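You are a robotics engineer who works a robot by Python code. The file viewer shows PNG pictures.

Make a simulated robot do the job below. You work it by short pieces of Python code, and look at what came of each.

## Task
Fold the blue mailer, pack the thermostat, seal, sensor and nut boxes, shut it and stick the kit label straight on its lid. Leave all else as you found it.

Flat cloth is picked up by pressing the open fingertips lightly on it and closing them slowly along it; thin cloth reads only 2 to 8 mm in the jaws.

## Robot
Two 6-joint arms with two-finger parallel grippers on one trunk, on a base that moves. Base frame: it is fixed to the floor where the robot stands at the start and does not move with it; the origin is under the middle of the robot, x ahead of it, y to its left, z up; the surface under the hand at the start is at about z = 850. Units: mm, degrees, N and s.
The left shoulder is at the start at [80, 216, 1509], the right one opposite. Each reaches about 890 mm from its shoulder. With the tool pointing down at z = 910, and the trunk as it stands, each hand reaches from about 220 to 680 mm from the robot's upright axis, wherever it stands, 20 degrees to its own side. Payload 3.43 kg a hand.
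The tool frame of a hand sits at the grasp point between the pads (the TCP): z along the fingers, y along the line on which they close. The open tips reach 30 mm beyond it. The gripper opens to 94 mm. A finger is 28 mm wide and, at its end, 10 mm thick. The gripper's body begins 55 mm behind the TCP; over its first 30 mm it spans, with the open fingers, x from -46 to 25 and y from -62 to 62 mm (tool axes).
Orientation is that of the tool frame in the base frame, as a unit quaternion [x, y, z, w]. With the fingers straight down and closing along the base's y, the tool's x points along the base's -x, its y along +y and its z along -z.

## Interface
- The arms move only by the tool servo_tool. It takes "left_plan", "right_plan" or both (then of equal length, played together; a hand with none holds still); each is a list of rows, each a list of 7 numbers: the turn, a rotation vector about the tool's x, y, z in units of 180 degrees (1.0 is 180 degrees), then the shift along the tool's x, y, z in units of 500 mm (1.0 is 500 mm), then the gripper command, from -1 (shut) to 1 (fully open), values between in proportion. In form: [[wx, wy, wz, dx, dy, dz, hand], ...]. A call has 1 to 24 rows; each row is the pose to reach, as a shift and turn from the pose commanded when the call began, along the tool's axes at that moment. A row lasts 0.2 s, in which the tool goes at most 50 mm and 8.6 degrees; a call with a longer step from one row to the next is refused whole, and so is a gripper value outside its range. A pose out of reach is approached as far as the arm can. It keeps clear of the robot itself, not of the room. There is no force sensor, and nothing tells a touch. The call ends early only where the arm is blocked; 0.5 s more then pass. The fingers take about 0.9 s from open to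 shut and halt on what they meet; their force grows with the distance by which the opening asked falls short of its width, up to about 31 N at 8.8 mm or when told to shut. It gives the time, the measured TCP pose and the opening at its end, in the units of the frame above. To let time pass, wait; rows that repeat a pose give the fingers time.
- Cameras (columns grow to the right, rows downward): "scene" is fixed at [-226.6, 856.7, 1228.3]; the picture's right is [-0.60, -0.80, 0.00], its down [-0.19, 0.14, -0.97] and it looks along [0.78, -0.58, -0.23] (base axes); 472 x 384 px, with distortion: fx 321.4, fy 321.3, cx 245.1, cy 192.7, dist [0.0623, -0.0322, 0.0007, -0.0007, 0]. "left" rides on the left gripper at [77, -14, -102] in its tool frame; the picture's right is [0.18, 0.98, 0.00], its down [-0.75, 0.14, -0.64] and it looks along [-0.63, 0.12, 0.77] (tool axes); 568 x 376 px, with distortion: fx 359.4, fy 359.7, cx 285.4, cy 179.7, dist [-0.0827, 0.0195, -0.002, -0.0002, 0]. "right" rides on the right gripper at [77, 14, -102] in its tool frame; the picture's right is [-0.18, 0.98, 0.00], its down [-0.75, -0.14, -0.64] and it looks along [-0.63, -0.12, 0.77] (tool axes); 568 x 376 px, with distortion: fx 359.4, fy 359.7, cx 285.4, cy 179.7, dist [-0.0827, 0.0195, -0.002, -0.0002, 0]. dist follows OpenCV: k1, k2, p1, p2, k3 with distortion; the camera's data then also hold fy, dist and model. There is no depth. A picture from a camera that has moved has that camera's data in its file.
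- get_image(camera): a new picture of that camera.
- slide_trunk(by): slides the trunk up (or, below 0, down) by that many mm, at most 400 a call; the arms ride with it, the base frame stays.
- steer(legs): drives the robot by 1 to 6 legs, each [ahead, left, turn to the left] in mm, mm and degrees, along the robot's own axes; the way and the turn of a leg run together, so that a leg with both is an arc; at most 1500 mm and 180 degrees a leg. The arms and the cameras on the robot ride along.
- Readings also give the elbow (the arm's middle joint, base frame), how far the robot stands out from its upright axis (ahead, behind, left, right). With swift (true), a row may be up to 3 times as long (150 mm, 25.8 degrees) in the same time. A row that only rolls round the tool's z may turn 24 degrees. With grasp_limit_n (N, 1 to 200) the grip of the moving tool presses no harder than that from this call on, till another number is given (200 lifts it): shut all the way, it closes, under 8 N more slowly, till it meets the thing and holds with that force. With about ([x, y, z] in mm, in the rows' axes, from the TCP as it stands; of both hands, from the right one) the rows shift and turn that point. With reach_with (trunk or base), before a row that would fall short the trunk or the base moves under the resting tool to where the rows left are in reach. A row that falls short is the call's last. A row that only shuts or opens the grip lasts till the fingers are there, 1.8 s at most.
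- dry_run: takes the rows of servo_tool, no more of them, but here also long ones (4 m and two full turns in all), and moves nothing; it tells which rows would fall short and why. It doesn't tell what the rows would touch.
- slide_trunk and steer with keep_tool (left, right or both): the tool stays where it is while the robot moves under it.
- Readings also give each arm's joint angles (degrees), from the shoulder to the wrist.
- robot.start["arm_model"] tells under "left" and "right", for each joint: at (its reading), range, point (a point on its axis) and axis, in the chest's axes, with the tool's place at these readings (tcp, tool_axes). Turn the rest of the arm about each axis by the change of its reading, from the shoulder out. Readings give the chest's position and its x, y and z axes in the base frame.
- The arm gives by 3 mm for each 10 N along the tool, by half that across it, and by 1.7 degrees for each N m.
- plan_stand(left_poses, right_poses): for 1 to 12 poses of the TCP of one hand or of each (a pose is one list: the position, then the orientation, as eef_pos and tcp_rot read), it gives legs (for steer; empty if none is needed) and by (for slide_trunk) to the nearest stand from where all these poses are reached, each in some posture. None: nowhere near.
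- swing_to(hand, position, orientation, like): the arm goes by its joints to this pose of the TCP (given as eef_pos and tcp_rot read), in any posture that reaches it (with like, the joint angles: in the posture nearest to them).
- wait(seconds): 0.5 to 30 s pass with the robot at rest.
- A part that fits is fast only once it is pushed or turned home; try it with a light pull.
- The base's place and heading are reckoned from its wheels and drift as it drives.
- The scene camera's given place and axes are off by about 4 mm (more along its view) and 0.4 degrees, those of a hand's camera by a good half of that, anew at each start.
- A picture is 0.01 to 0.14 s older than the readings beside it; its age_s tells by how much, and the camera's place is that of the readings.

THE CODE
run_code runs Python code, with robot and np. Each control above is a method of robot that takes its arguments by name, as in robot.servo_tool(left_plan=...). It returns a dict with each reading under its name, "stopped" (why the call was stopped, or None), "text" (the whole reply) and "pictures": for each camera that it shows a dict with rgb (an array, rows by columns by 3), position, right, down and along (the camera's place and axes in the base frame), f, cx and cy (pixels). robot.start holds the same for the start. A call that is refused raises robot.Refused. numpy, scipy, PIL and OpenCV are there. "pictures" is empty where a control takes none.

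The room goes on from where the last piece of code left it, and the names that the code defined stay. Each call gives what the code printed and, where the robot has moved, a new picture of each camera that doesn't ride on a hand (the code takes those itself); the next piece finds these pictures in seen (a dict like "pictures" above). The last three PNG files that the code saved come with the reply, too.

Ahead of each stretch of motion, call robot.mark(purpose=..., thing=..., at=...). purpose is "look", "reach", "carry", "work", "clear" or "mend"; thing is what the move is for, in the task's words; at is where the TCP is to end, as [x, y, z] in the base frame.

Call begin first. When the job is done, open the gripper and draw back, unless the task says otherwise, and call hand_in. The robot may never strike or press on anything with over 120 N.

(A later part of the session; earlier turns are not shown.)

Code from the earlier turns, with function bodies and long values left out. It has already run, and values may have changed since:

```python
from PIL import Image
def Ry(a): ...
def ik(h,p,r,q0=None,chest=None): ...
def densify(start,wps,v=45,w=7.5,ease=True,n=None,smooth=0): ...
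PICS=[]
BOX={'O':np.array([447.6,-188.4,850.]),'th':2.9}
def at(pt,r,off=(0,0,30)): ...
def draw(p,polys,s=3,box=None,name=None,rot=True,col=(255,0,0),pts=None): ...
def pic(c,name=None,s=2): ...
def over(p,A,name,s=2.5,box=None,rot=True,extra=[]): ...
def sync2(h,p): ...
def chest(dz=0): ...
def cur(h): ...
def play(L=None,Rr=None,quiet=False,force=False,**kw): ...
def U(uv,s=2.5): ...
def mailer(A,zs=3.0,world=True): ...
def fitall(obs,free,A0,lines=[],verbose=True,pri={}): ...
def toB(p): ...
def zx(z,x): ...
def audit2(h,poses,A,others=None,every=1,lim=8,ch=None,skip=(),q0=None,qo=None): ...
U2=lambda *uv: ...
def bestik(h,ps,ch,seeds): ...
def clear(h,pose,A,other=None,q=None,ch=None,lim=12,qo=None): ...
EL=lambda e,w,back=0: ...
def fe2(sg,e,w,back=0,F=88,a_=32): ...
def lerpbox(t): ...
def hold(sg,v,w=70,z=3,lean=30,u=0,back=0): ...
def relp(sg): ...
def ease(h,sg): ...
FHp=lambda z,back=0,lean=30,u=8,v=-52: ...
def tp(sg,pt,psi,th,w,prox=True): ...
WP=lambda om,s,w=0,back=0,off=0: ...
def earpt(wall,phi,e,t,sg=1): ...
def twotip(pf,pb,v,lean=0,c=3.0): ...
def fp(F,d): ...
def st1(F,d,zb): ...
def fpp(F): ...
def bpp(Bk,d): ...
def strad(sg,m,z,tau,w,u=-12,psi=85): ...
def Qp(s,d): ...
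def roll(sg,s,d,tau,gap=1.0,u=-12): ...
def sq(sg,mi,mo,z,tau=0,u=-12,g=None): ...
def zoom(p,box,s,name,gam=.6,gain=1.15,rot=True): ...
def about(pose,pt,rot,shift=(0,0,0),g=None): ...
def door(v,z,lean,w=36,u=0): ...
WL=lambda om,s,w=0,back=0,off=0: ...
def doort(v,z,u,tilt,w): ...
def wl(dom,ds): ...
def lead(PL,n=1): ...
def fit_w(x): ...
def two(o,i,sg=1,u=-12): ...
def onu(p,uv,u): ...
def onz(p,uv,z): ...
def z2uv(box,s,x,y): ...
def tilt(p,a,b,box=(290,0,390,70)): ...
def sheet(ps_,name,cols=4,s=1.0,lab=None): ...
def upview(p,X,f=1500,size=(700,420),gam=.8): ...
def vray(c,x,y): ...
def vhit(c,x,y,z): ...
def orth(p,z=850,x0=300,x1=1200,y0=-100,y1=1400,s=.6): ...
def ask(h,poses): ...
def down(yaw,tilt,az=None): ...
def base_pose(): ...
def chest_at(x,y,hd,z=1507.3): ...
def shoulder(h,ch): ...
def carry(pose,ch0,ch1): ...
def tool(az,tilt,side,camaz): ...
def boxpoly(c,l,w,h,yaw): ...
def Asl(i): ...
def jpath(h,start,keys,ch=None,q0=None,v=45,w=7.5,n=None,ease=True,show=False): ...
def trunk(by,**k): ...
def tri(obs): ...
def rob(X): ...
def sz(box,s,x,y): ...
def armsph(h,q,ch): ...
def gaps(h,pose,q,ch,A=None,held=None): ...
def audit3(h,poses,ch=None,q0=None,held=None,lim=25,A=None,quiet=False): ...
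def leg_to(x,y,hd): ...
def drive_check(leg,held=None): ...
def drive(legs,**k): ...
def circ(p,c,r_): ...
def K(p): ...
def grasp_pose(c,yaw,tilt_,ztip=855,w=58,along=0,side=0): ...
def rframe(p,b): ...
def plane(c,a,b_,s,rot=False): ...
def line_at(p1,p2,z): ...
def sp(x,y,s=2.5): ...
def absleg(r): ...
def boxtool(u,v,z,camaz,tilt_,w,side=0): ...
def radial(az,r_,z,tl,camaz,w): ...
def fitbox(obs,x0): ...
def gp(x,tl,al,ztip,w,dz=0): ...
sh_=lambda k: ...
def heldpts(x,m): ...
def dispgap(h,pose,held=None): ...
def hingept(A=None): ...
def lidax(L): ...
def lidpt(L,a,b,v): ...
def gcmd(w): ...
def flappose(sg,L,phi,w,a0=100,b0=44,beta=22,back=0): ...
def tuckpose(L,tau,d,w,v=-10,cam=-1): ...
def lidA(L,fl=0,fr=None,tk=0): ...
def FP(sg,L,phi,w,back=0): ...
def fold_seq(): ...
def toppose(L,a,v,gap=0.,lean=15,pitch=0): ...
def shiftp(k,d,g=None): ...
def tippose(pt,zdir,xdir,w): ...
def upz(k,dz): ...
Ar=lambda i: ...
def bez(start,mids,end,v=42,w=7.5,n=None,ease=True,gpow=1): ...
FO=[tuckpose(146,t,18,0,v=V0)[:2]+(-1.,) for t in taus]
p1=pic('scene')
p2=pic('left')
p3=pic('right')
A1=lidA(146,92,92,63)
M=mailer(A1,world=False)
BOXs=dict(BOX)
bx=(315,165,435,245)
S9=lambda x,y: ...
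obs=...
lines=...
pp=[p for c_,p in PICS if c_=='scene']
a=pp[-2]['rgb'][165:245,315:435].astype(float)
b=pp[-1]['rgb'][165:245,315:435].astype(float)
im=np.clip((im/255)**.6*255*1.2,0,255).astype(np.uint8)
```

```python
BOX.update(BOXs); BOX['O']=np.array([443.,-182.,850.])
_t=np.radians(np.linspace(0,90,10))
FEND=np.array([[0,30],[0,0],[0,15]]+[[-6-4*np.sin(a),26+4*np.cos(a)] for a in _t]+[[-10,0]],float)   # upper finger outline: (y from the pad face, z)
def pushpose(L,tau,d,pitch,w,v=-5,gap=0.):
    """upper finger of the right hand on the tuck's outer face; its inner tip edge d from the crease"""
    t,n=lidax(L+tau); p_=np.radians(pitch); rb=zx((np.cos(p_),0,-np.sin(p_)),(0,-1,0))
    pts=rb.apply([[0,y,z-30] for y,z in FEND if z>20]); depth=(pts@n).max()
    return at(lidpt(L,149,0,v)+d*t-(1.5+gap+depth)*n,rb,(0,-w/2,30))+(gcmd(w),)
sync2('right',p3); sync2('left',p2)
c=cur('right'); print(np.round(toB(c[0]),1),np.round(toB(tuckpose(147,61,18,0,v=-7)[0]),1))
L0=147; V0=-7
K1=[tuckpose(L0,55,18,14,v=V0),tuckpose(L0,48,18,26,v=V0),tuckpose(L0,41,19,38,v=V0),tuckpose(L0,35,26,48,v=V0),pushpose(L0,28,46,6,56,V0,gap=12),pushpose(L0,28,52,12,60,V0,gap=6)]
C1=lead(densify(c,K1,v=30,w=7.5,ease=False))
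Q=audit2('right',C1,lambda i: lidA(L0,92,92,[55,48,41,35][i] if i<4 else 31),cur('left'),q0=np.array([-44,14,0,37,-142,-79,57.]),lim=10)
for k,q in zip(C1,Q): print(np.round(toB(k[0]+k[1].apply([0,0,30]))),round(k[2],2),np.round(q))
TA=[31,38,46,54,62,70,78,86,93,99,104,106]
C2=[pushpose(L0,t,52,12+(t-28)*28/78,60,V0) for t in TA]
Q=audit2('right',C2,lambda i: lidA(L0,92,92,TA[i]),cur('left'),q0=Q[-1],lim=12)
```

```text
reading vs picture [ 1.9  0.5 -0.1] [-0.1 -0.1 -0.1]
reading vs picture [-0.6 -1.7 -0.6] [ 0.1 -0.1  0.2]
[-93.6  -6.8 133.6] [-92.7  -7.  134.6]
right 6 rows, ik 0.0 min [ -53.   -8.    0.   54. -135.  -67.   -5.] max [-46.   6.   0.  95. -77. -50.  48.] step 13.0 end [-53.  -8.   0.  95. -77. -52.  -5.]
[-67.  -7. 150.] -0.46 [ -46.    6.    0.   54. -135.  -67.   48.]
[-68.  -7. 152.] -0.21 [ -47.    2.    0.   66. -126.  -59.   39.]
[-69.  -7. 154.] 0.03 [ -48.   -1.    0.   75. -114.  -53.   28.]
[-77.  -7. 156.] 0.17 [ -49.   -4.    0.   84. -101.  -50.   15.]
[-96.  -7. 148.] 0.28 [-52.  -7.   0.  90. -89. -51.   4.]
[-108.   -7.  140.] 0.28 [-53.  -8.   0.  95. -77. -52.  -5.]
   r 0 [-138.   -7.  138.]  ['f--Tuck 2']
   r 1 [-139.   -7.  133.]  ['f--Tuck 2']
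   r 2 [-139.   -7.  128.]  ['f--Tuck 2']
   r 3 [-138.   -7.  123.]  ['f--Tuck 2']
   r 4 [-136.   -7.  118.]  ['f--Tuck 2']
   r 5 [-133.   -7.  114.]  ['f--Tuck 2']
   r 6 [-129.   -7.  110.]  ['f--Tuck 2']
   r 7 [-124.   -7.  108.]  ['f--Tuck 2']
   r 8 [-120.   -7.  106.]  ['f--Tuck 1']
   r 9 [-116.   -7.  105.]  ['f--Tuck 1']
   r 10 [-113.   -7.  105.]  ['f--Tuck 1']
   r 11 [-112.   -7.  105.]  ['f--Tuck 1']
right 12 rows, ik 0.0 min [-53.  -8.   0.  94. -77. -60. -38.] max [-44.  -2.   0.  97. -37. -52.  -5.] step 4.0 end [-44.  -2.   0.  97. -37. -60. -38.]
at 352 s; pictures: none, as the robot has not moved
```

```python
robot.mark(purpose='reach',thing='outside of the front tuck of the blue mailer lid',at=[float(x) for x in C1[-1][0]])
r=play(None,C1)
p1=pic('scene'); p2=pic('left'); p3=pic('right')
sync2('right',p3); sync2('left',p2)
A1=lidA(147,92,92,31)
over(p3,A1,'r.png'); over(p2,A1,'l.png',s=2)
draw(p1,list(mailer(A1).values()),6,(310,150,472,250),'s.png',rot=False);
```

```text
dry: every row is in reach 
t=353.6 stop=None
 l [ 458.3 -134.1 1001.2] w=0.0 err=[ 0.5 -1.6 -0.1] 0.2deg q=[ -8.  32.   0.  70.  15. -99. -78.]
 r [ 307.  -196.9  994.9] w=59.8 err=[ 0.2  2.  -1.1] 0.3deg q=[-53.  -8.   0.  94. -78. -52.  -5.]
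reading vs picture [-1.2  0.2  0.7] [-0.  -0.1  0.2]
reading vs picture [ 2.2 -1.9  0.4] [-0.1 -0.1 -0. ]
at 354 s; pictures: scene, r.png, l.png, s.png
```

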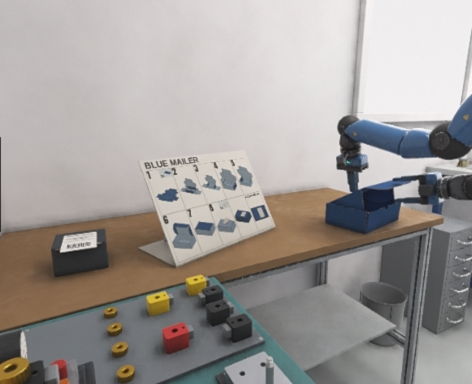

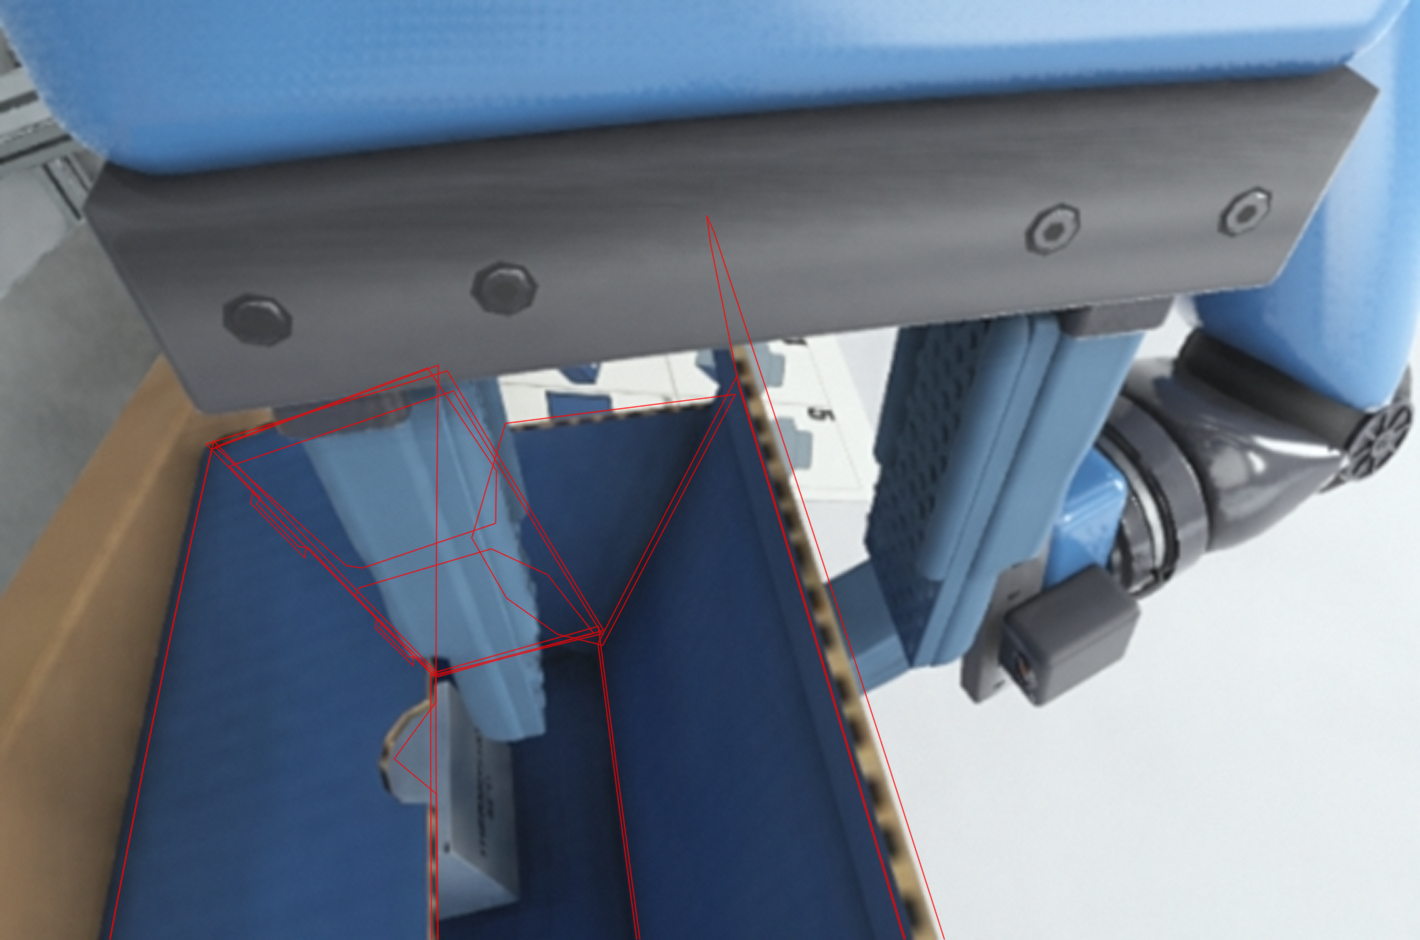

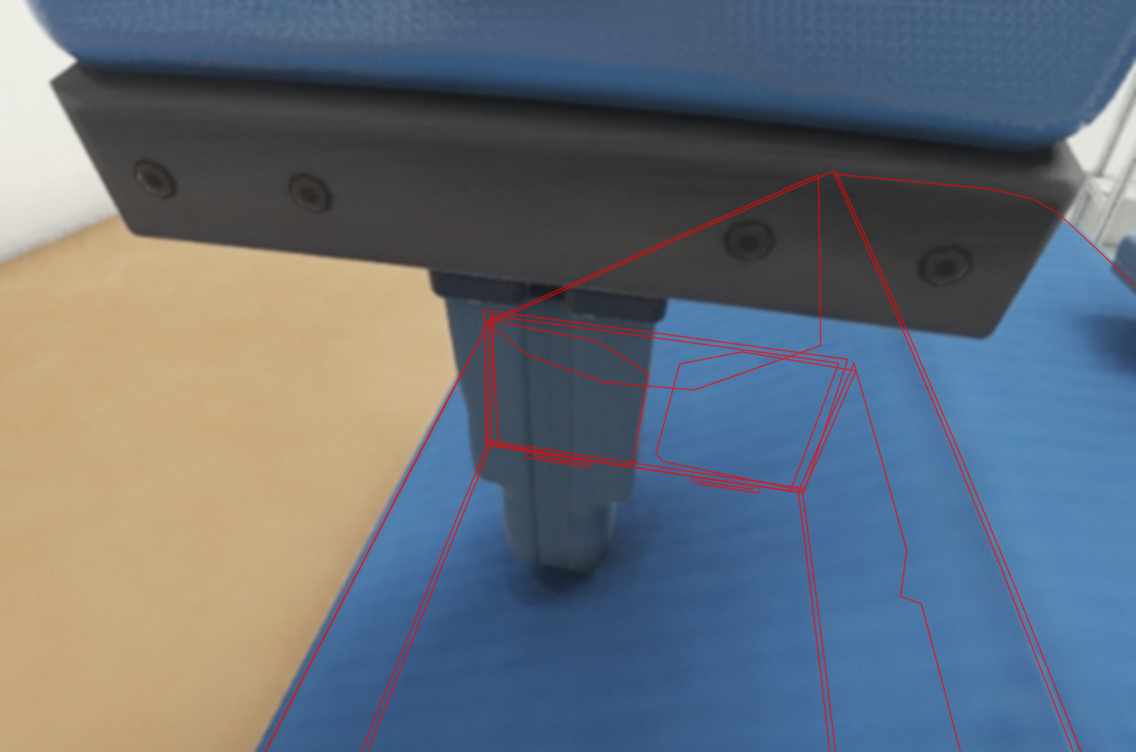

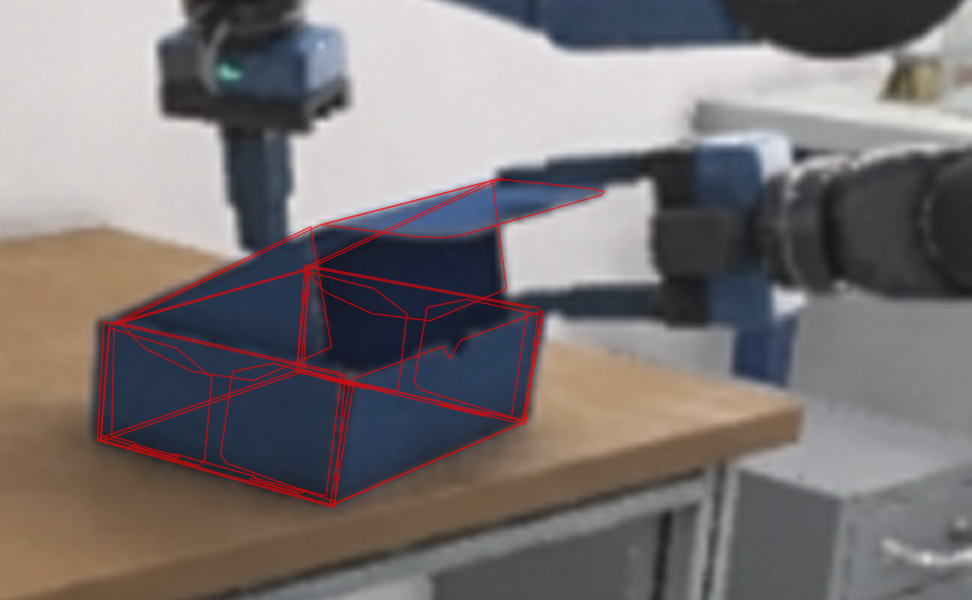

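```python
BOXs=dict(BOX)
lines=[(p3,U((757,470)),'Lid',2,3),(p3,U((875,938)),'Lid',2,3),(p3,U((745,360)),'Tuck',4,5),(p3,U((922,938)),'Tuck',4,5),(p3,U((432,938)),'F',5,6),(p3,U((432,680)),'F',2,3),(p3,U((100,938)),'F',0,1),(p3,U((195,500)),'F',0,1)]
obs=[(p3,U((430,803)),'F',5)]
A2=fitall(obs,['x','y','Lid','Tuck','F'],A1,lines,pri={'x':4,'y':2,'F':2}); print('L',A2['Lid']+A2['Bk'])
BOX.update(BOXs)
zoom(p2,(0,0,568,376),2,'l.png',gam=1,gain=1.2)
zoom(p3,(100,0,400,260),4,'r.png',gam=.6,gain=1.3)
c=cur('left'); cs=toB(c[0]+c[1].apply([[sx*13,sy*9,30] for sx in(1,-1) for sy in(1,-1)]))
for L in (147,148,149):
    e,n=lidax(L); print(L,np.round(-(cs-hingept())@n-1.5,1),np.round((cs-hingept())@e))
```

```text
{'x': 441.1, 'y': -184.6, 'Lid': 57.7, 'Tuck': 27.5, 'F': 85.8} res [-0.5  0.3 -3.6  1.9 -0.6  0.4  0.  -0.4 -0.5  0.4]
L 149.00793332335772
147 [ 8.1 -1.6 13.6  3.9] [64. 79. 67. 82.]
148 [ 9.2 -0.2 14.8  5.4] [63. 79. 67. 82.]
149 [10.3  1.1 16.   6.8] [63. 79. 67. 82.]
at 354 s; pictures: l.png, r.png
```

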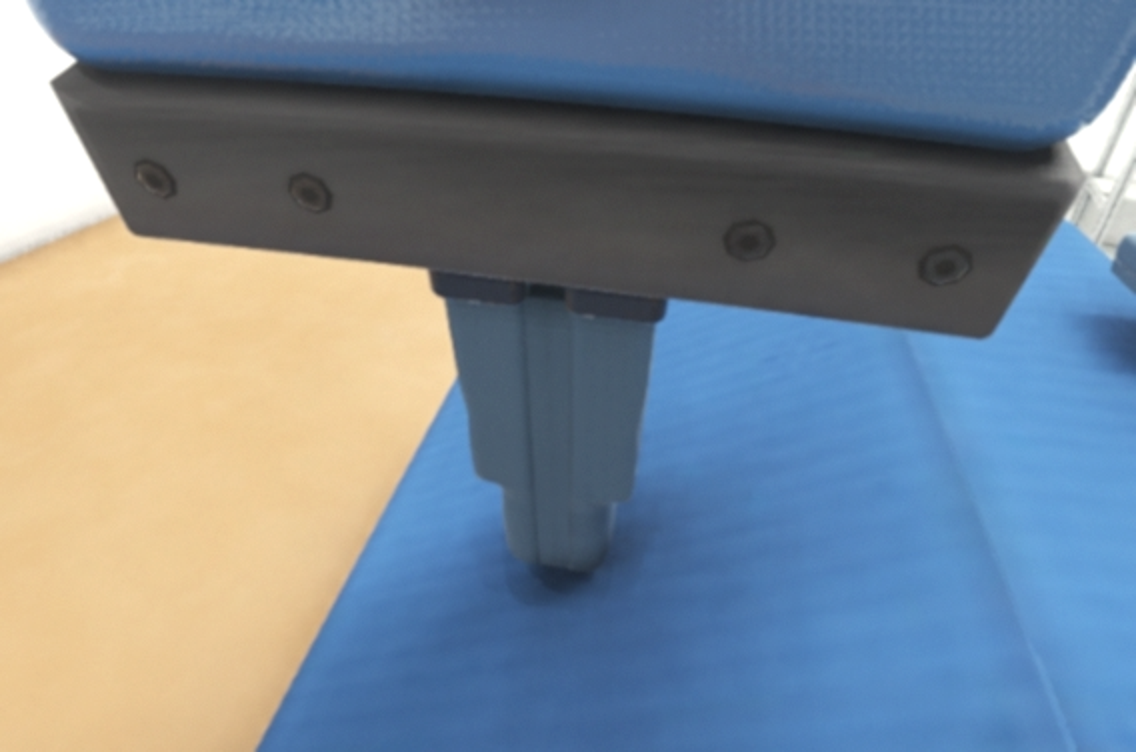

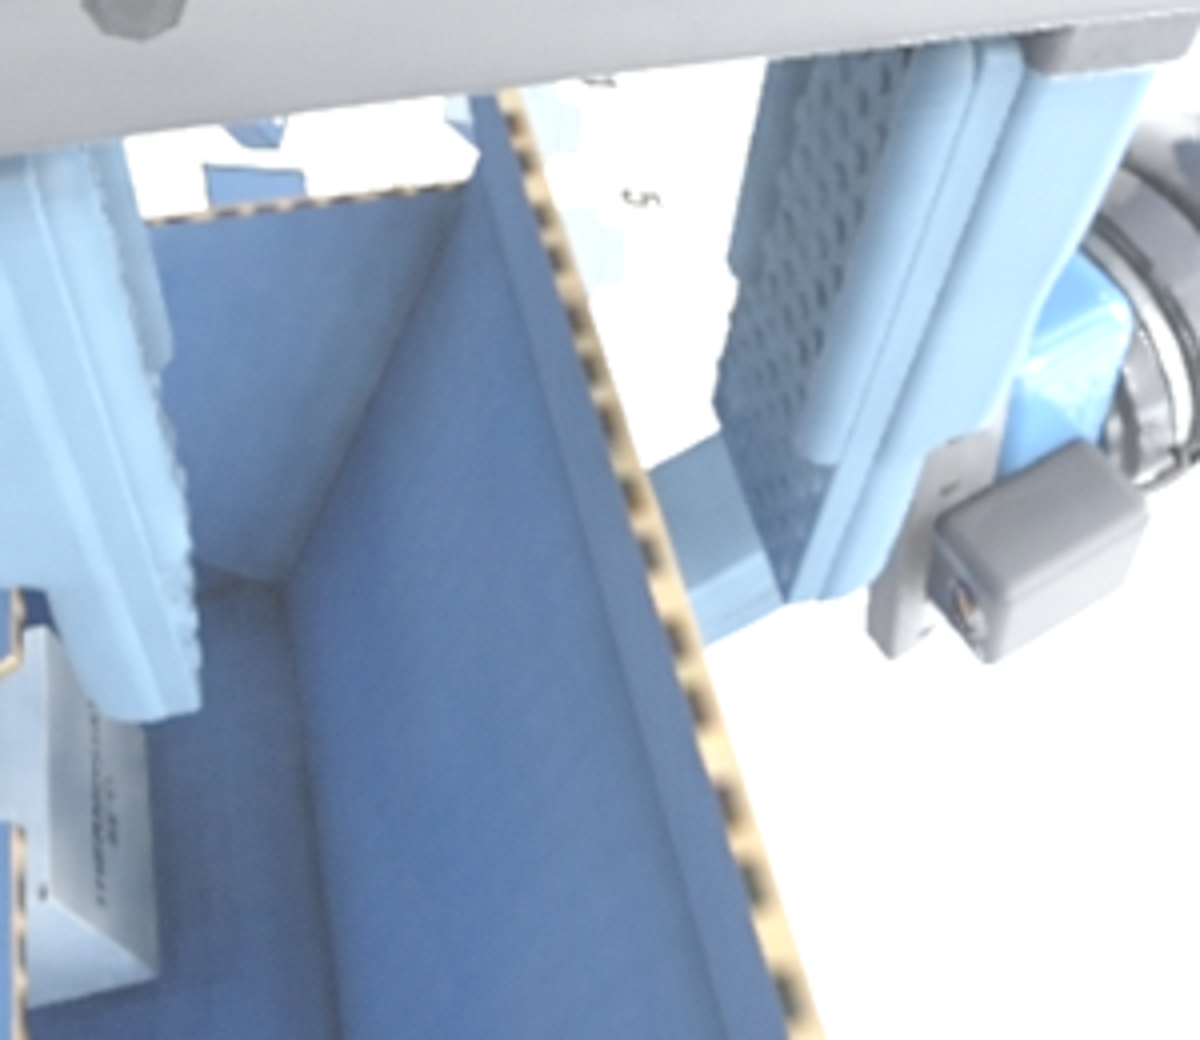

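```python
BOX['O']=np.array([442.,-184.,850.]); L0=148.3; V0=-5
TA=[29,36,44,53,62,71,80,88,95,101,105,106]
C2=[pushpose(L0,t,51,13+(t-29)*27/77,60,V0) for t in TA]
Q=audit2('right',C2,lambda i: lidA(L0,92,92,TA[i]),cur('left'),q0=np.array([-53,-8,0,94,-78,-52,-5.]),lim=12,skip=('f--Tuck',))
c=cur('left'); CLf=[(c[0]+np.array([0,0,-1.5])*min(1,(i+1)/4),c[1],-1.) for i in range(len(C2))]
robot.mark(purpose='work',thing='fold the front tuck of the blue mailer lid inward',at=[float(x) for x in C2[-1][0]])
r=play(CLf,C2)
p1=pic('scene'); p2=pic('left'); p3=pic('right')
sync2('right',p3); sync2('left',p2)
A1=lidA(L0,92,92,106)
over(p3,A1,'r.png'); over(p2,A1,'l.png',s=2)
draw(p1,list(mailer(A1).values()),6,(310,150,472,250),'s.png',rot=False);
```

```text
right 12 rows, ik 0.0 min [-53.  -8.   0.  93. -77. -60. -38.] max [-44.  -2.   0.  96. -37. -53.  -4.] step 5.0 end [-44.  -2.   0.  96. -37. -60. -38.]
dry: every row is in reach 
t=356.3 stop=None
 l [ 456.9 -136.4 1000.8] w=0.0 err=[-0.3 -3.3  1.3] 0.0deg q=[ -9.  32.   0.  70.  15. -99. -78.]
 r [ 329.8 -199.3  954.4] w=60.0 err=[-0.5 -2.2  1.8] 0.3deg q=[-44.  -2.   0.  97. -38. -60. -38.]
reading vs picture [-0.5 -0.4 -0.3] [-0.1 -0.1  0. ]
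reading vs picture [-0.7 -2.1 -0.7] [0.  0.1 0. ]
at 356 s; pictures: scene, r.png, l.png, s.png
```

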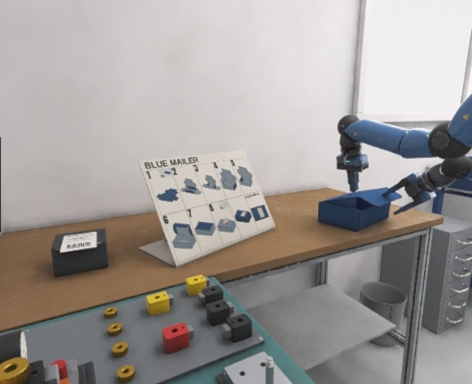

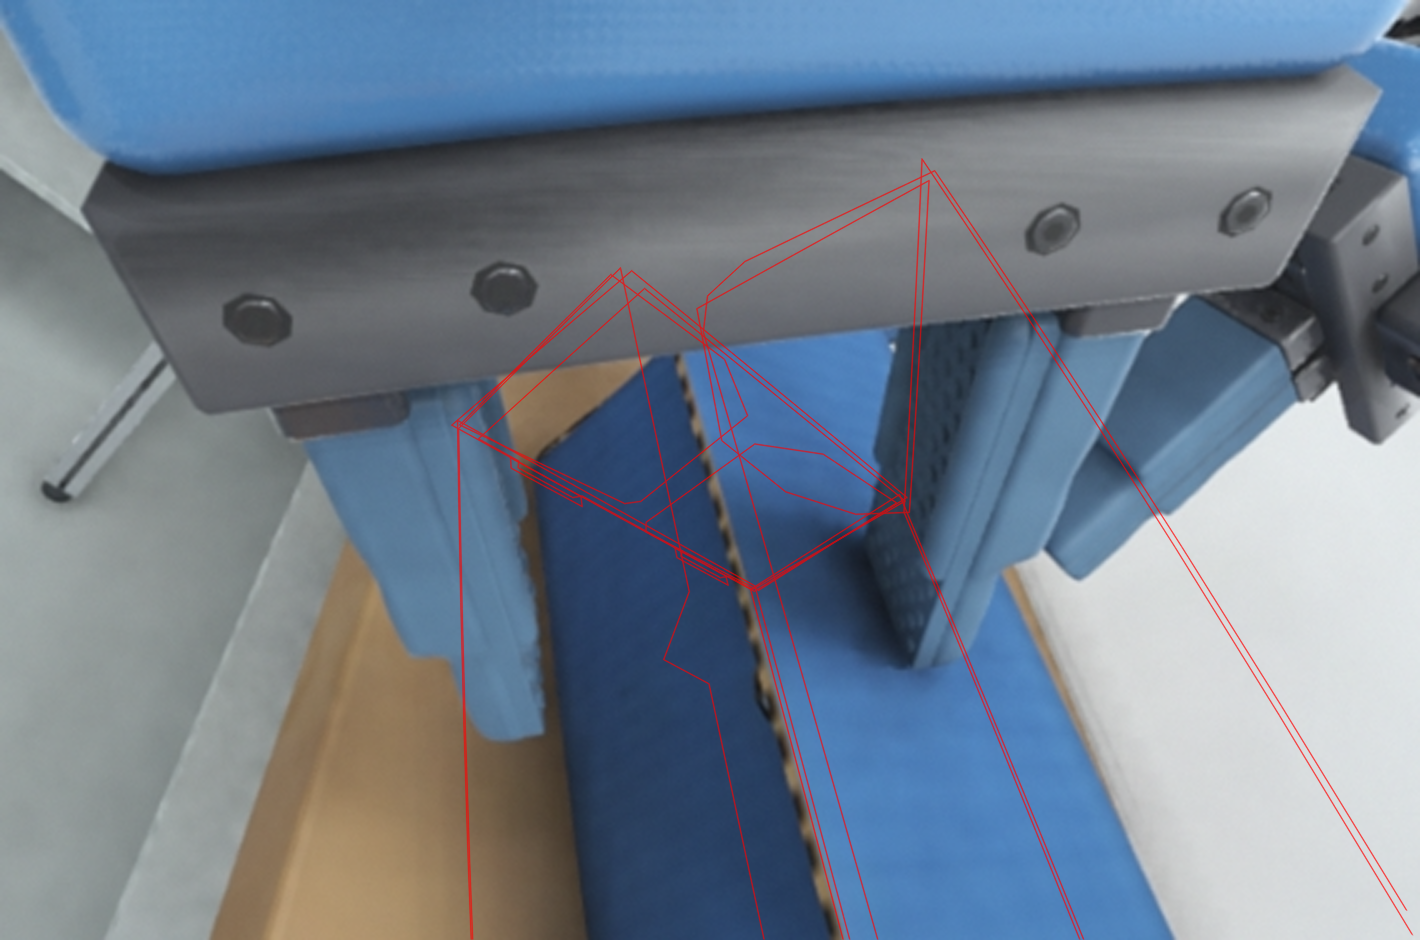

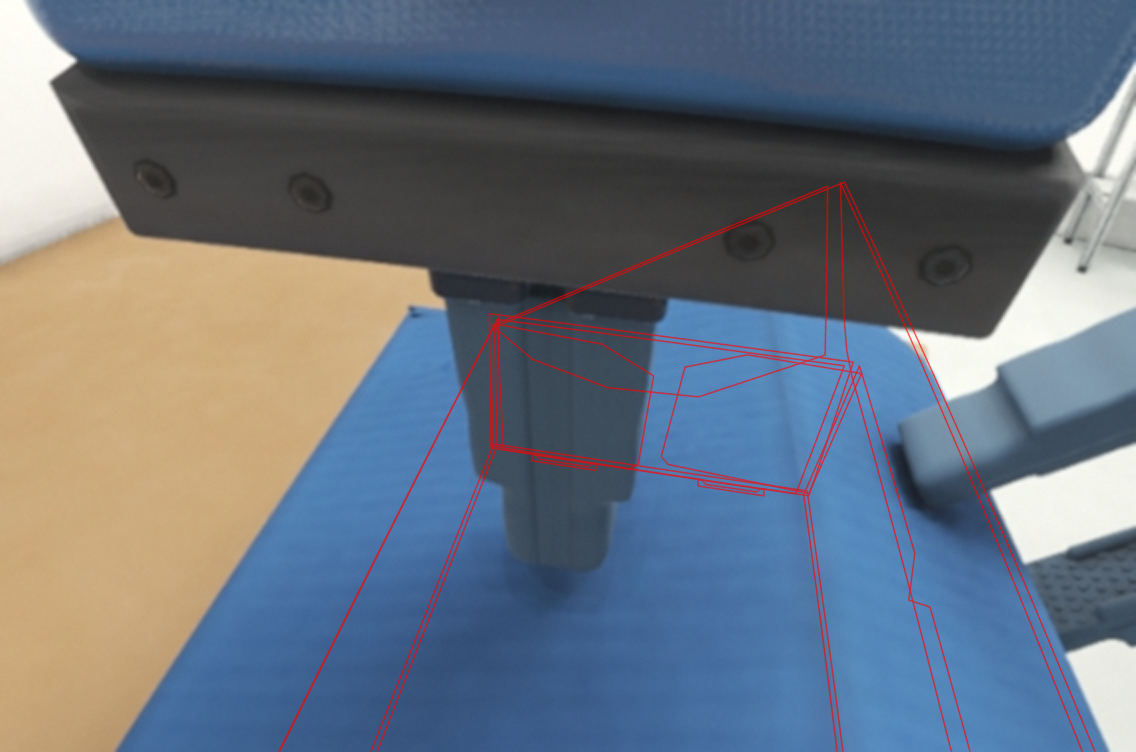

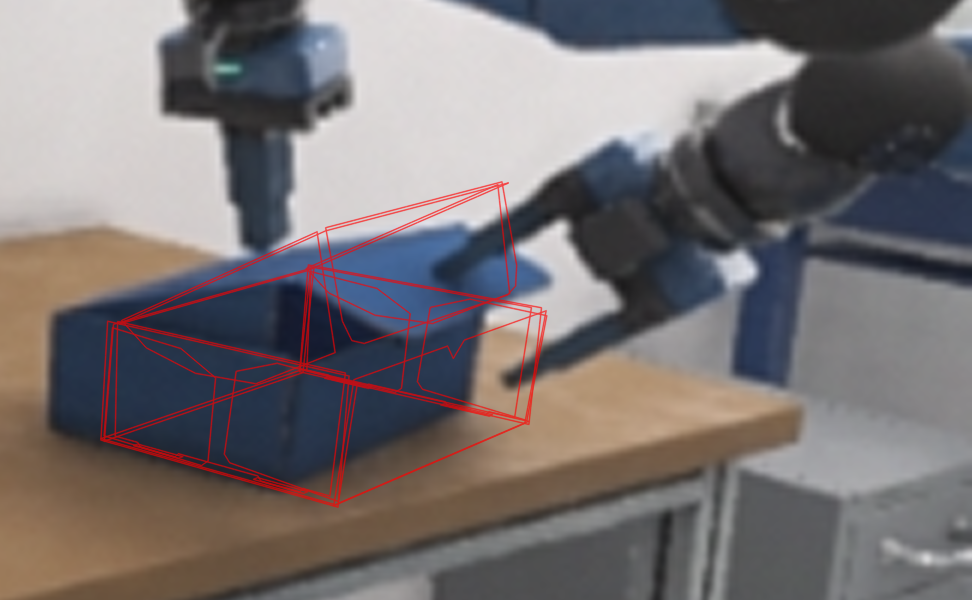

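```python
zoom(p2,(0,0,568,376),2,'l.png',gam=1,gain=1.1)
zoom(p3,(0,0,568,376),2,'r.png',gam=.7,gain=1.2)
bx=(310,165,430,245); zoom(p1,bx,9,'s.png',gam=.6,gain=1.2,rot=False)
```

```text
at 356 s; pictures: l.png, r.png, s.png
```

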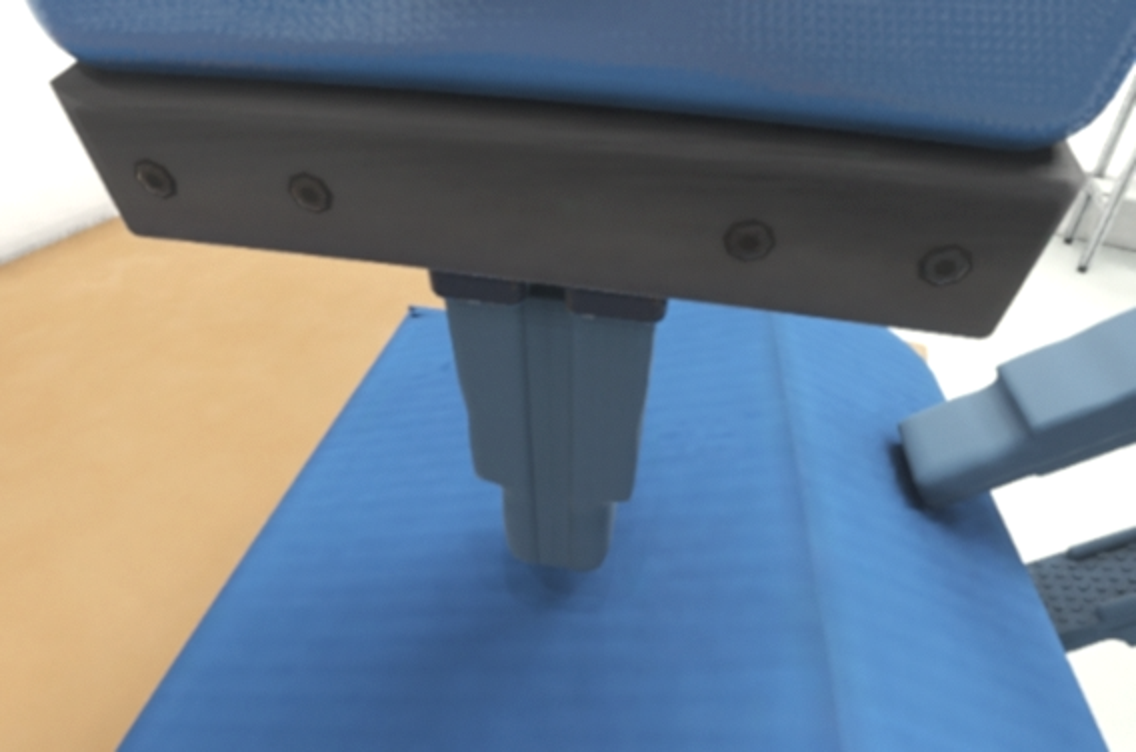

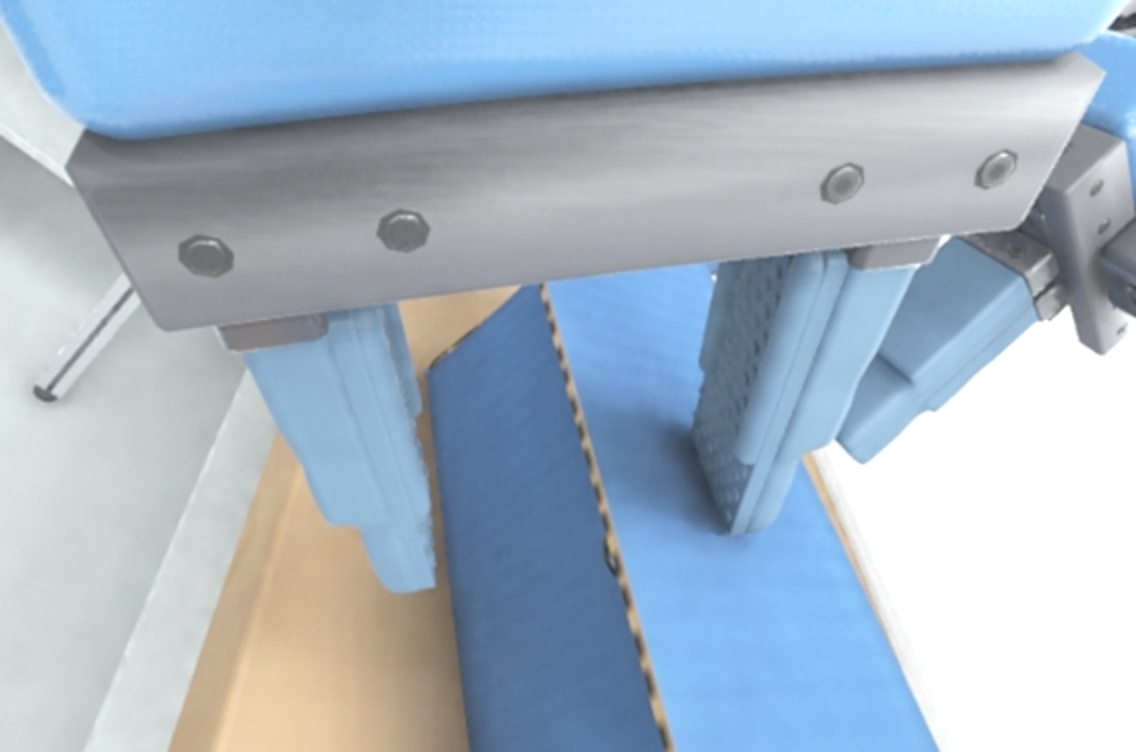

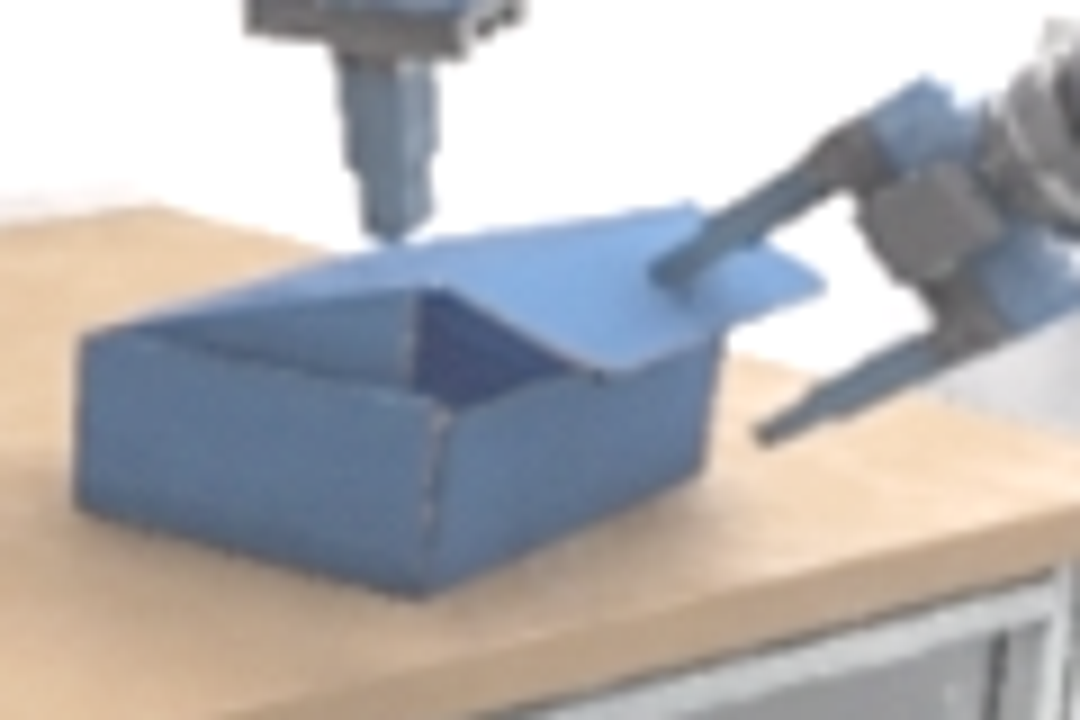

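```python
S9=lambda x,y: sz(bx,9,x,y)
BOX['O']=np.array([487.,-181.,850.]); A1=lidA(165,92,92,42); BOXs=dict(BOX)
oS=[(p1,S9(78,336),'oL',2),(p1,S9(76,506),'oL',1),(p1,S9(425,600),'F',1),(p1,S9(440,288),'Lid',2),(p1,S9(690,203),'Lid',3),(p1,S9(703,470),'F',0)]
oL_=[(p2,U2(409,307),'oR',2)]; lL=[(p2,U2(380,352),'Lid',0,1),(p2,U2(117,750),'Lid',0,1),(p2,U2(775,325),'Lid',2,3),(p2,U2(840,745),'Lid',2,3),(p2,U2(995,500),'Tuck',4,5),(p2,U2(1105,745),'Tuck',4,5)]
oR_=[(p3,U2(429,367),'F',1)]; lR=[(p3,U2(468,750),'F',0,1),(p3,U2(545,290),'Tuck',4,5),(p3,U2(668,748),'Tuck',4,5),(p3,U2(805,465),'Lid',2,3),(p3,U2(932,748),'Lid',2,3)]
for nm,o,l in (('scene',oS,[]),('left',oL_,lL),('right',oR_,lR),('all',oS+oL_+oR_,lL+lR)):
    BOX.update(BOXs); print(nm); A2=fitall(o,['x','y','th','Lid','Tuck'],A1,l,pri={'y':10,'th':5}); print('L',A2['Lid']+A2['Bk'])
A1=A2
over(p3,A1,'r.png',s=2); over(p2,A1,'l.png',s=2)
c=cur('right'); print('upper tip',np.round(toB(c[0]+c[1].apply([0,-30,30]))),'lower',np.round(toB(c[0]+c[1].apply([0,30,30]))))
print(np.round(mailer(A1,world=False,zs=1.5)['Tuck']))
```

```text
scene
{'x': 478.0, 'y': -179.9, 'th': 6.2, 'Lid': 70.5, 'Tuck': 42.0} res [ 1.2 -0.3  0.4  0.2 -0.4 -0.  -0.3 -0.2  0.4  0.2 -1.2  0.8]
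L 161.797853861806
left
{'x': 476.9, 'y': -180.1, 'th': 4.9, 'Lid': 68.9, 'Tuck': 40.1} res [ 1.1  0.8  2.3  0.6  0.1  0.5  0.  -0. ]
L 160.20896560829684
right
{'x': 474.2, 'y': -175.7, 'th': 4.5, 'Lid': 70.6, 'Tuck': 38.6} res [ 0.4 -0.1 -0.3  0.7 -0.5 -1.   0.9]
L 161.85464083854515
all
{'x': 475.6, 'y': -176.6, 'th': 4.6, 'Lid': 70.9, 'Tuck': 37.7} res [ 0.7 -0.3 -0.   0.3 -1.5  0.3 -1.4  0.3  1.1  0.9 -0.5  1.4  0.8 -1.2 -0.8 -1.6  3.6  1.5 -1.5 -0.8  0.6  1.2 -1.8  1.3  0.6 -2.  -0.1]
L 162.15949075575017
upper tip [-105.  -11.  108.] lower [-143.  -11.   62.]
[[ -67. -103.  122.]
 [ -67.  103.  122.]
 [-116.  103.  104.]
 [-128.   97.  100.]
 [-131.   85.   98.]
 [-131.  -85.   98.]
 [-128.  -97.  100.]
 [-116. -103.  104.]]
at 356 s; pictures: r.png, l.png
```

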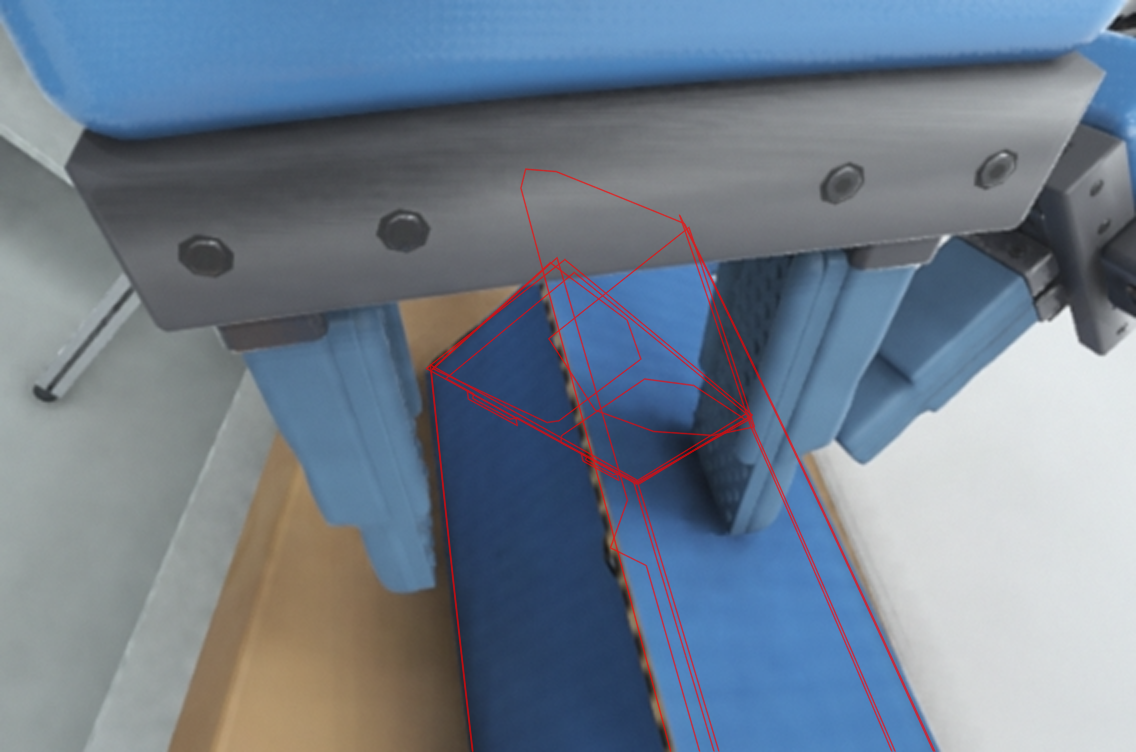

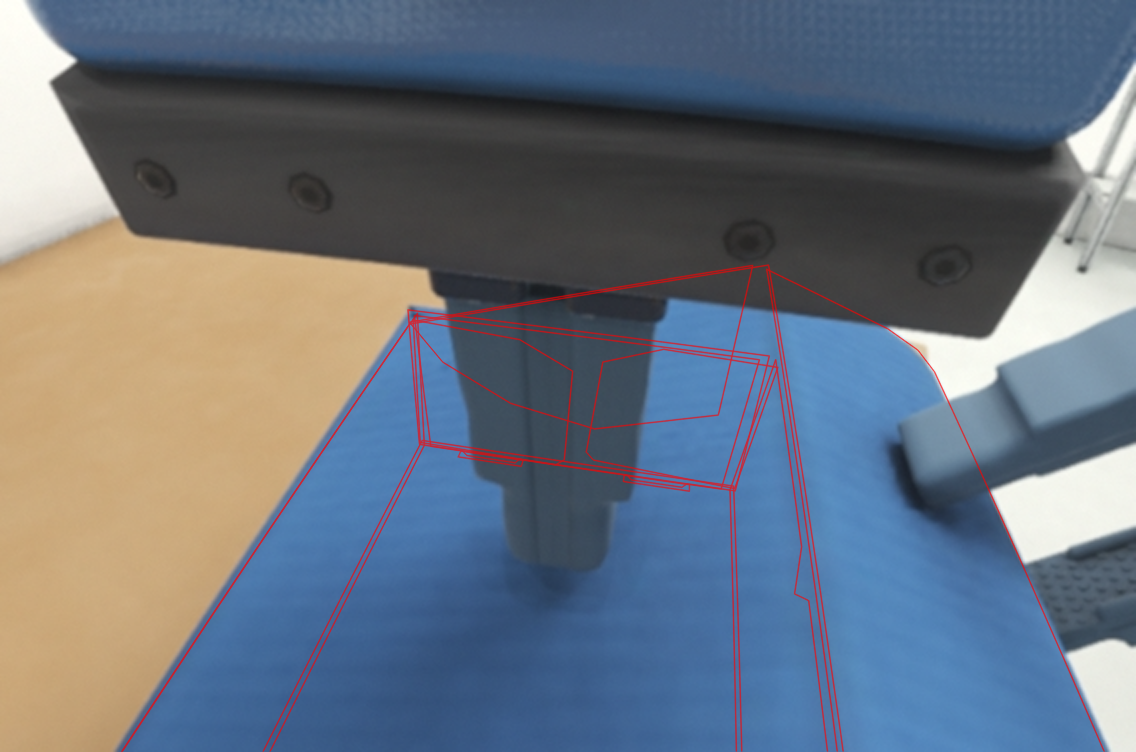

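```python
def backpose(v,zt=58,gap=0.,lean=15,pitch=8):
    """shut left fingers behind the back wall, near side on the hinge corner"""
    z=Ry(-pitch).apply([0,-np.sin(np.radians(lean)),-np.cos(np.radians(lean))]); rb=zx(z,Ry(-pitch).apply((0,1,0)))
    sy=1 if rb.apply([0,1,0])[0]<0 else -1
    return at((76+gap,v,77),rb,(0,sy*10,30-(77-zt)))+(-1.,)
qL=np.array([-9,32,0,70,15,-99,-78.])
print(np.round(shoulder('left')) if True else '')
for v in (0,30):
  for lean in (15,25):
    for pitch in (0,8,15):
        k=backpose(v,58,0,lean,pitch); q,e=ik('left',k[0],k[1],qL); print(v,lean,pitch,np.round(k[1].apply([0,0,1]),2),np.round(q),round(e,1),clear('left',k,lidA(145,92,92,90),None,q,lim=12))
```

```text
Traceback (most recent call last):
  File "code264", line 7, in <module>
    print(np.round(shoulder('left')) if True else '')
                   ~~~~~~~~^^^^^^^^
TypeError: shoulder() missing 1 required positional argument: 'ch'
at 356 s; pictures: none, as the robot has not moved
```

```python
print(np.round(shoulder('left',chest())))
for v in (0,30):
  for lean in (15,25):
    for pitch in (0,8,15):
        k=backpose(v,58,0,lean,pitch); q,e=ik('left',k[0],k[1],qL); print(v,lean,pitch,np.round(k[1].apply([0,0,1]),2),np.round(q),round(e,1),clear('left',k,lidA(145,92,92,90),None,q,lim=12))
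```

```text
[ -85.  -34. 1458.]
0 15 0 [ 0.  -0.3 -1. ] [-11.  57.   0.  12.  16. -62. -84.] 29.4 ['f+-Bk 11', 'f+-Lid 11', 'f--Bk 2', 'f--Lid 2']
0 15 8 [ 0.1 -0.2 -1. ] [-11.  56.   0.  12.  15. -57. -85.] 10.8 ['f+-Bk 12', 'f+-Lid 12', 'f--Bk 3', 'f--Lid 3', 'body-Lid 8']
0 15 15 [ 0.3 -0.2 -0.9] [-12.  48.   0.  28.  13. -59. -84.] 0.0 ['f+-Bk 12', 'f+-Lid 12', 'f--Bk 3', 'f--Lid 2', 'body-Lid 0']
0 25 0 [ 0.  -0.4 -0.9] [ -8.  56.   0.  12.  27. -61. -91.] 29.6 ['f+-Bk 11', 'f+-Lid 11', 'f--Bk 2', 'f--Lid 2']
0 25 8 [ 0.2 -0.4 -0.9] [ -8.  55.   0.  12.  28. -57. -95.] 12.2 ['f+-Bk 12', 'f+-Lid 12', 'f--Bk 3', 'f--Lid 1', 'body-Lid 2']
0 25 15 [ 0.3 -0.4 -0.9] [ -8.  49.   0.  23.  27. -57. -96.] 0.0 ['f+-Bk 12', 'f+-Lid 12', 'f--Bk 3', 'f--Lid 0', 'body-Lid 0']
30 15 0 [ 0.  -0.3 -1. ] [ -8.  57.   0.  12.  16. -63. -86.] 25.6 ['f+-Bk 11', 'f+-Lid 11', 'f--Bk 2', 'f--Lid 2']
30 15 8 [ 0.1 -0.2 -1. ] [ -8.  56.   0.  12.  16. -58. -88.] 6.9 ['f+-Bk 12', 'f+-Lid 12', 'f--Bk 3', 'f--Lid 3', 'body-Lid 8']
30 15 15 [ 0.3 -0.2 -0.9] [ -9.  45.   0.  33.  14. -62. -87.] 0.0 ['f+-Bk 12', 'f+-Lid 12', 'f--Bk 3', 'f--Lid 2', 'body-Lid 0']
30 25 0 [ 0.  -0.4 -0.9] [ -5.  56.   0.  12.  27. -63. -94.] 26.9 ['f+-Bk 11', 'f+-Lid 11', 'f--Bk 2', 'f--Lid 2']
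30 25 8 [ 0.2 -0.4 -0.9] [ -5.  55.   0.  12.  28. -58. -98.] 9.4 ['f+-Bk 12', 'f+-Lid 12', 'f--Bk 3', 'f--Lid 1', 'body-Lid 2']
30 25 15 [ 0.3 -0.4 -0.9] [ -5.  47.   0.  28.  27. -60. -97.] 0.0 ['f+-Bk 12', 'f+-Lid 12', 'f--Bk 3', 'f--Lid 0', 'body-Lid 0']
at 356 s; pictures: none, as the robot has not moved
```

```python
def tipL(tau,zt=97):
    a=149+68*np.cos(np.radians(tau)); b=68*np.sin(np.radians(tau)); rho=np.hypot(a,b)
    return 180-np.degrees(np.arctan2(b,a))-np.degrees(np.arcsin((zt-hingept()[2])/rho))
def sock(L,tau,th,d=41,v=-11,dw=0):
    g=L+tau-180; w=(68-d)*np.sin(np.radians(th))+3*np.cos(np.radians(th))+dw
    return pushpose(L,tau,d,th-g,w,v)
ch=chest(); print(ch)
```

```text
(array([-152.3, -253.4, 1457.8]), array([[ 1. , -0.1, -0. ],
       [ 0.1,  1. ,  0. ],
       [ 0. , -0. ,  1. ]]))
at 356 s; pictures: none, as the robot has not moved
```

```python
qR=np.array([-44,-2,0,97,-38,-60,-38.])
for dz in (-50,-70,-90):
    ch=chest(dz); print('dz',dz)
    for h,q0 in (('left',qL),('right',qR)):
        c=cur(h); print(' now',h,np.round(ik(h,c[0],c[1],q0,ch)[0]))
    for pitch in (0,5):
        k=backpose(-11,58,0,15,pitch); q,e=ik('left',k[0],k[1],qL,ch); print(' back',pitch,np.round(q),round(e,1),clear('left',k,lidA(145,92,92,90),None,q,ch,lim=14))
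    q=qR
    for tau,th in ((38,60),(60,64),(88,68)):
        L=tipL(tau); k=sock(L,tau,th); q,e=ik('right',k[0],k[1],q,ch); print(' sock',tau,round(L,1),round(th-(L+tau-180)),np.round(q),round(e,1),clear('right',k,lidA(L,92,92,tau),None,q,ch,lim=14))
```

```text
dz -50
 now left [  -9.   33.    0.   76.   15. -107.  -76.]
 now right [-44.  -2.   0. 106. -35. -67. -44.]
 back 0 [-12.  61.   0.  12.  15. -68. -82.] 15.0 ['f+-Bk 11', 'f+-Lid 11', 'f--Bk 2', 'f--Lid 2']
 back 5 [-12.  61.   0.  12.  15. -65. -83.] 2.9 ['f+-Bk 11', 'f+-Lid 11', 'f--Bk 2', 'f--Lid 2', 'body-Lid 12']
 sock 38 162.5 40 [-43.  -0.   0. 106. -34. -68. -46.] 0.0 ['f+-Tuck 1', 'f--Tuck 2']
 sock 60 155.9 28 [-44.  -3.   0. 103. -46. -57. -36.] 0.0 ['f+-Tuck 1', 'f--Tuck 2']
 sock 88 148.5 11 [-44.  -2.   0.  92. -74. -44. -11.] 0.0 ['f+-F 11', 'f+-Tuck 1', 'f--Tuck 2']
dz -70
 now left [  -9.   34.    0.   79.   16. -110.  -75.]
 now right [-44.  -1.   0. 109. -34. -70. -46.]
 back 0 [-12.  63.   0.  12.  15. -71. -82.] 9.4 ['f+-Bk 11', 'f+-Lid 11', 'f--Bk 2', 'f--Lid 2']
 back 5 [-12.  57.   0.  25.  14. -73. -81.] 0.0 ['f+-Bk 11', 'f+-Lid 11', 'f--Bk 2', 'f--Lid 2', 'body-Lid 12']
 sock 38 162.5 40 [-43.   0.   0. 109. -33. -71. -48.] 0.0 ['f+-Tuck 1', 'f--Tuck 2']
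 sock 60 155.9 28 [-44.  -2.   0. 106. -45. -59. -39.] 0.0 ['f+-Tuck 1', 'f--Tuck 2']
 sock 88 148.5 11 [-44.  -3.   0.  96. -71. -45. -16.] 0.0 ['f+-F 11', 'f+-Tuck 1', 'f--Tuck 2']
dz -90
 now left [  -9.   35.    0.   80.   16. -113.  -74.]
 now right [-44.  -0.   0. 112. -33. -73. -48.]
 back 0 [-11.  64.   0.  12.  15. -73. -81.] 4.2 ['f+-Bk 11', 'f+-Lid 11', 'f--Bk 2', 'f--Lid 2']
 back 5 [-12.  54.   0.  33.  14. -79. -79.] 0.0 ['f+-Bk 11', 'f+-Lid 11', 'f--Bk 2', 'f--Lid 2', 'body-Lid 12']
 sock 38 162.5 40 [-43.   1.   0. 112. -32. -74. -51.] 0.0 ['f+-Tuck 1', 'f--Tuck 2']
 sock 60 155.9 28 [-44.  -2.   0. 109. -43. -62. -42.] 0.0 ['f+-Tuck 1', 'f--Tuck 2']
 sock 88 148.5 11 [-44.  -3.   0.  99. -67. -47. -21.] 0.0 ['f+-F 11', 'f+-Tuck 1', 'f--Tuck 2']
at 356 s; pictures: none, as the robot has not moved
```

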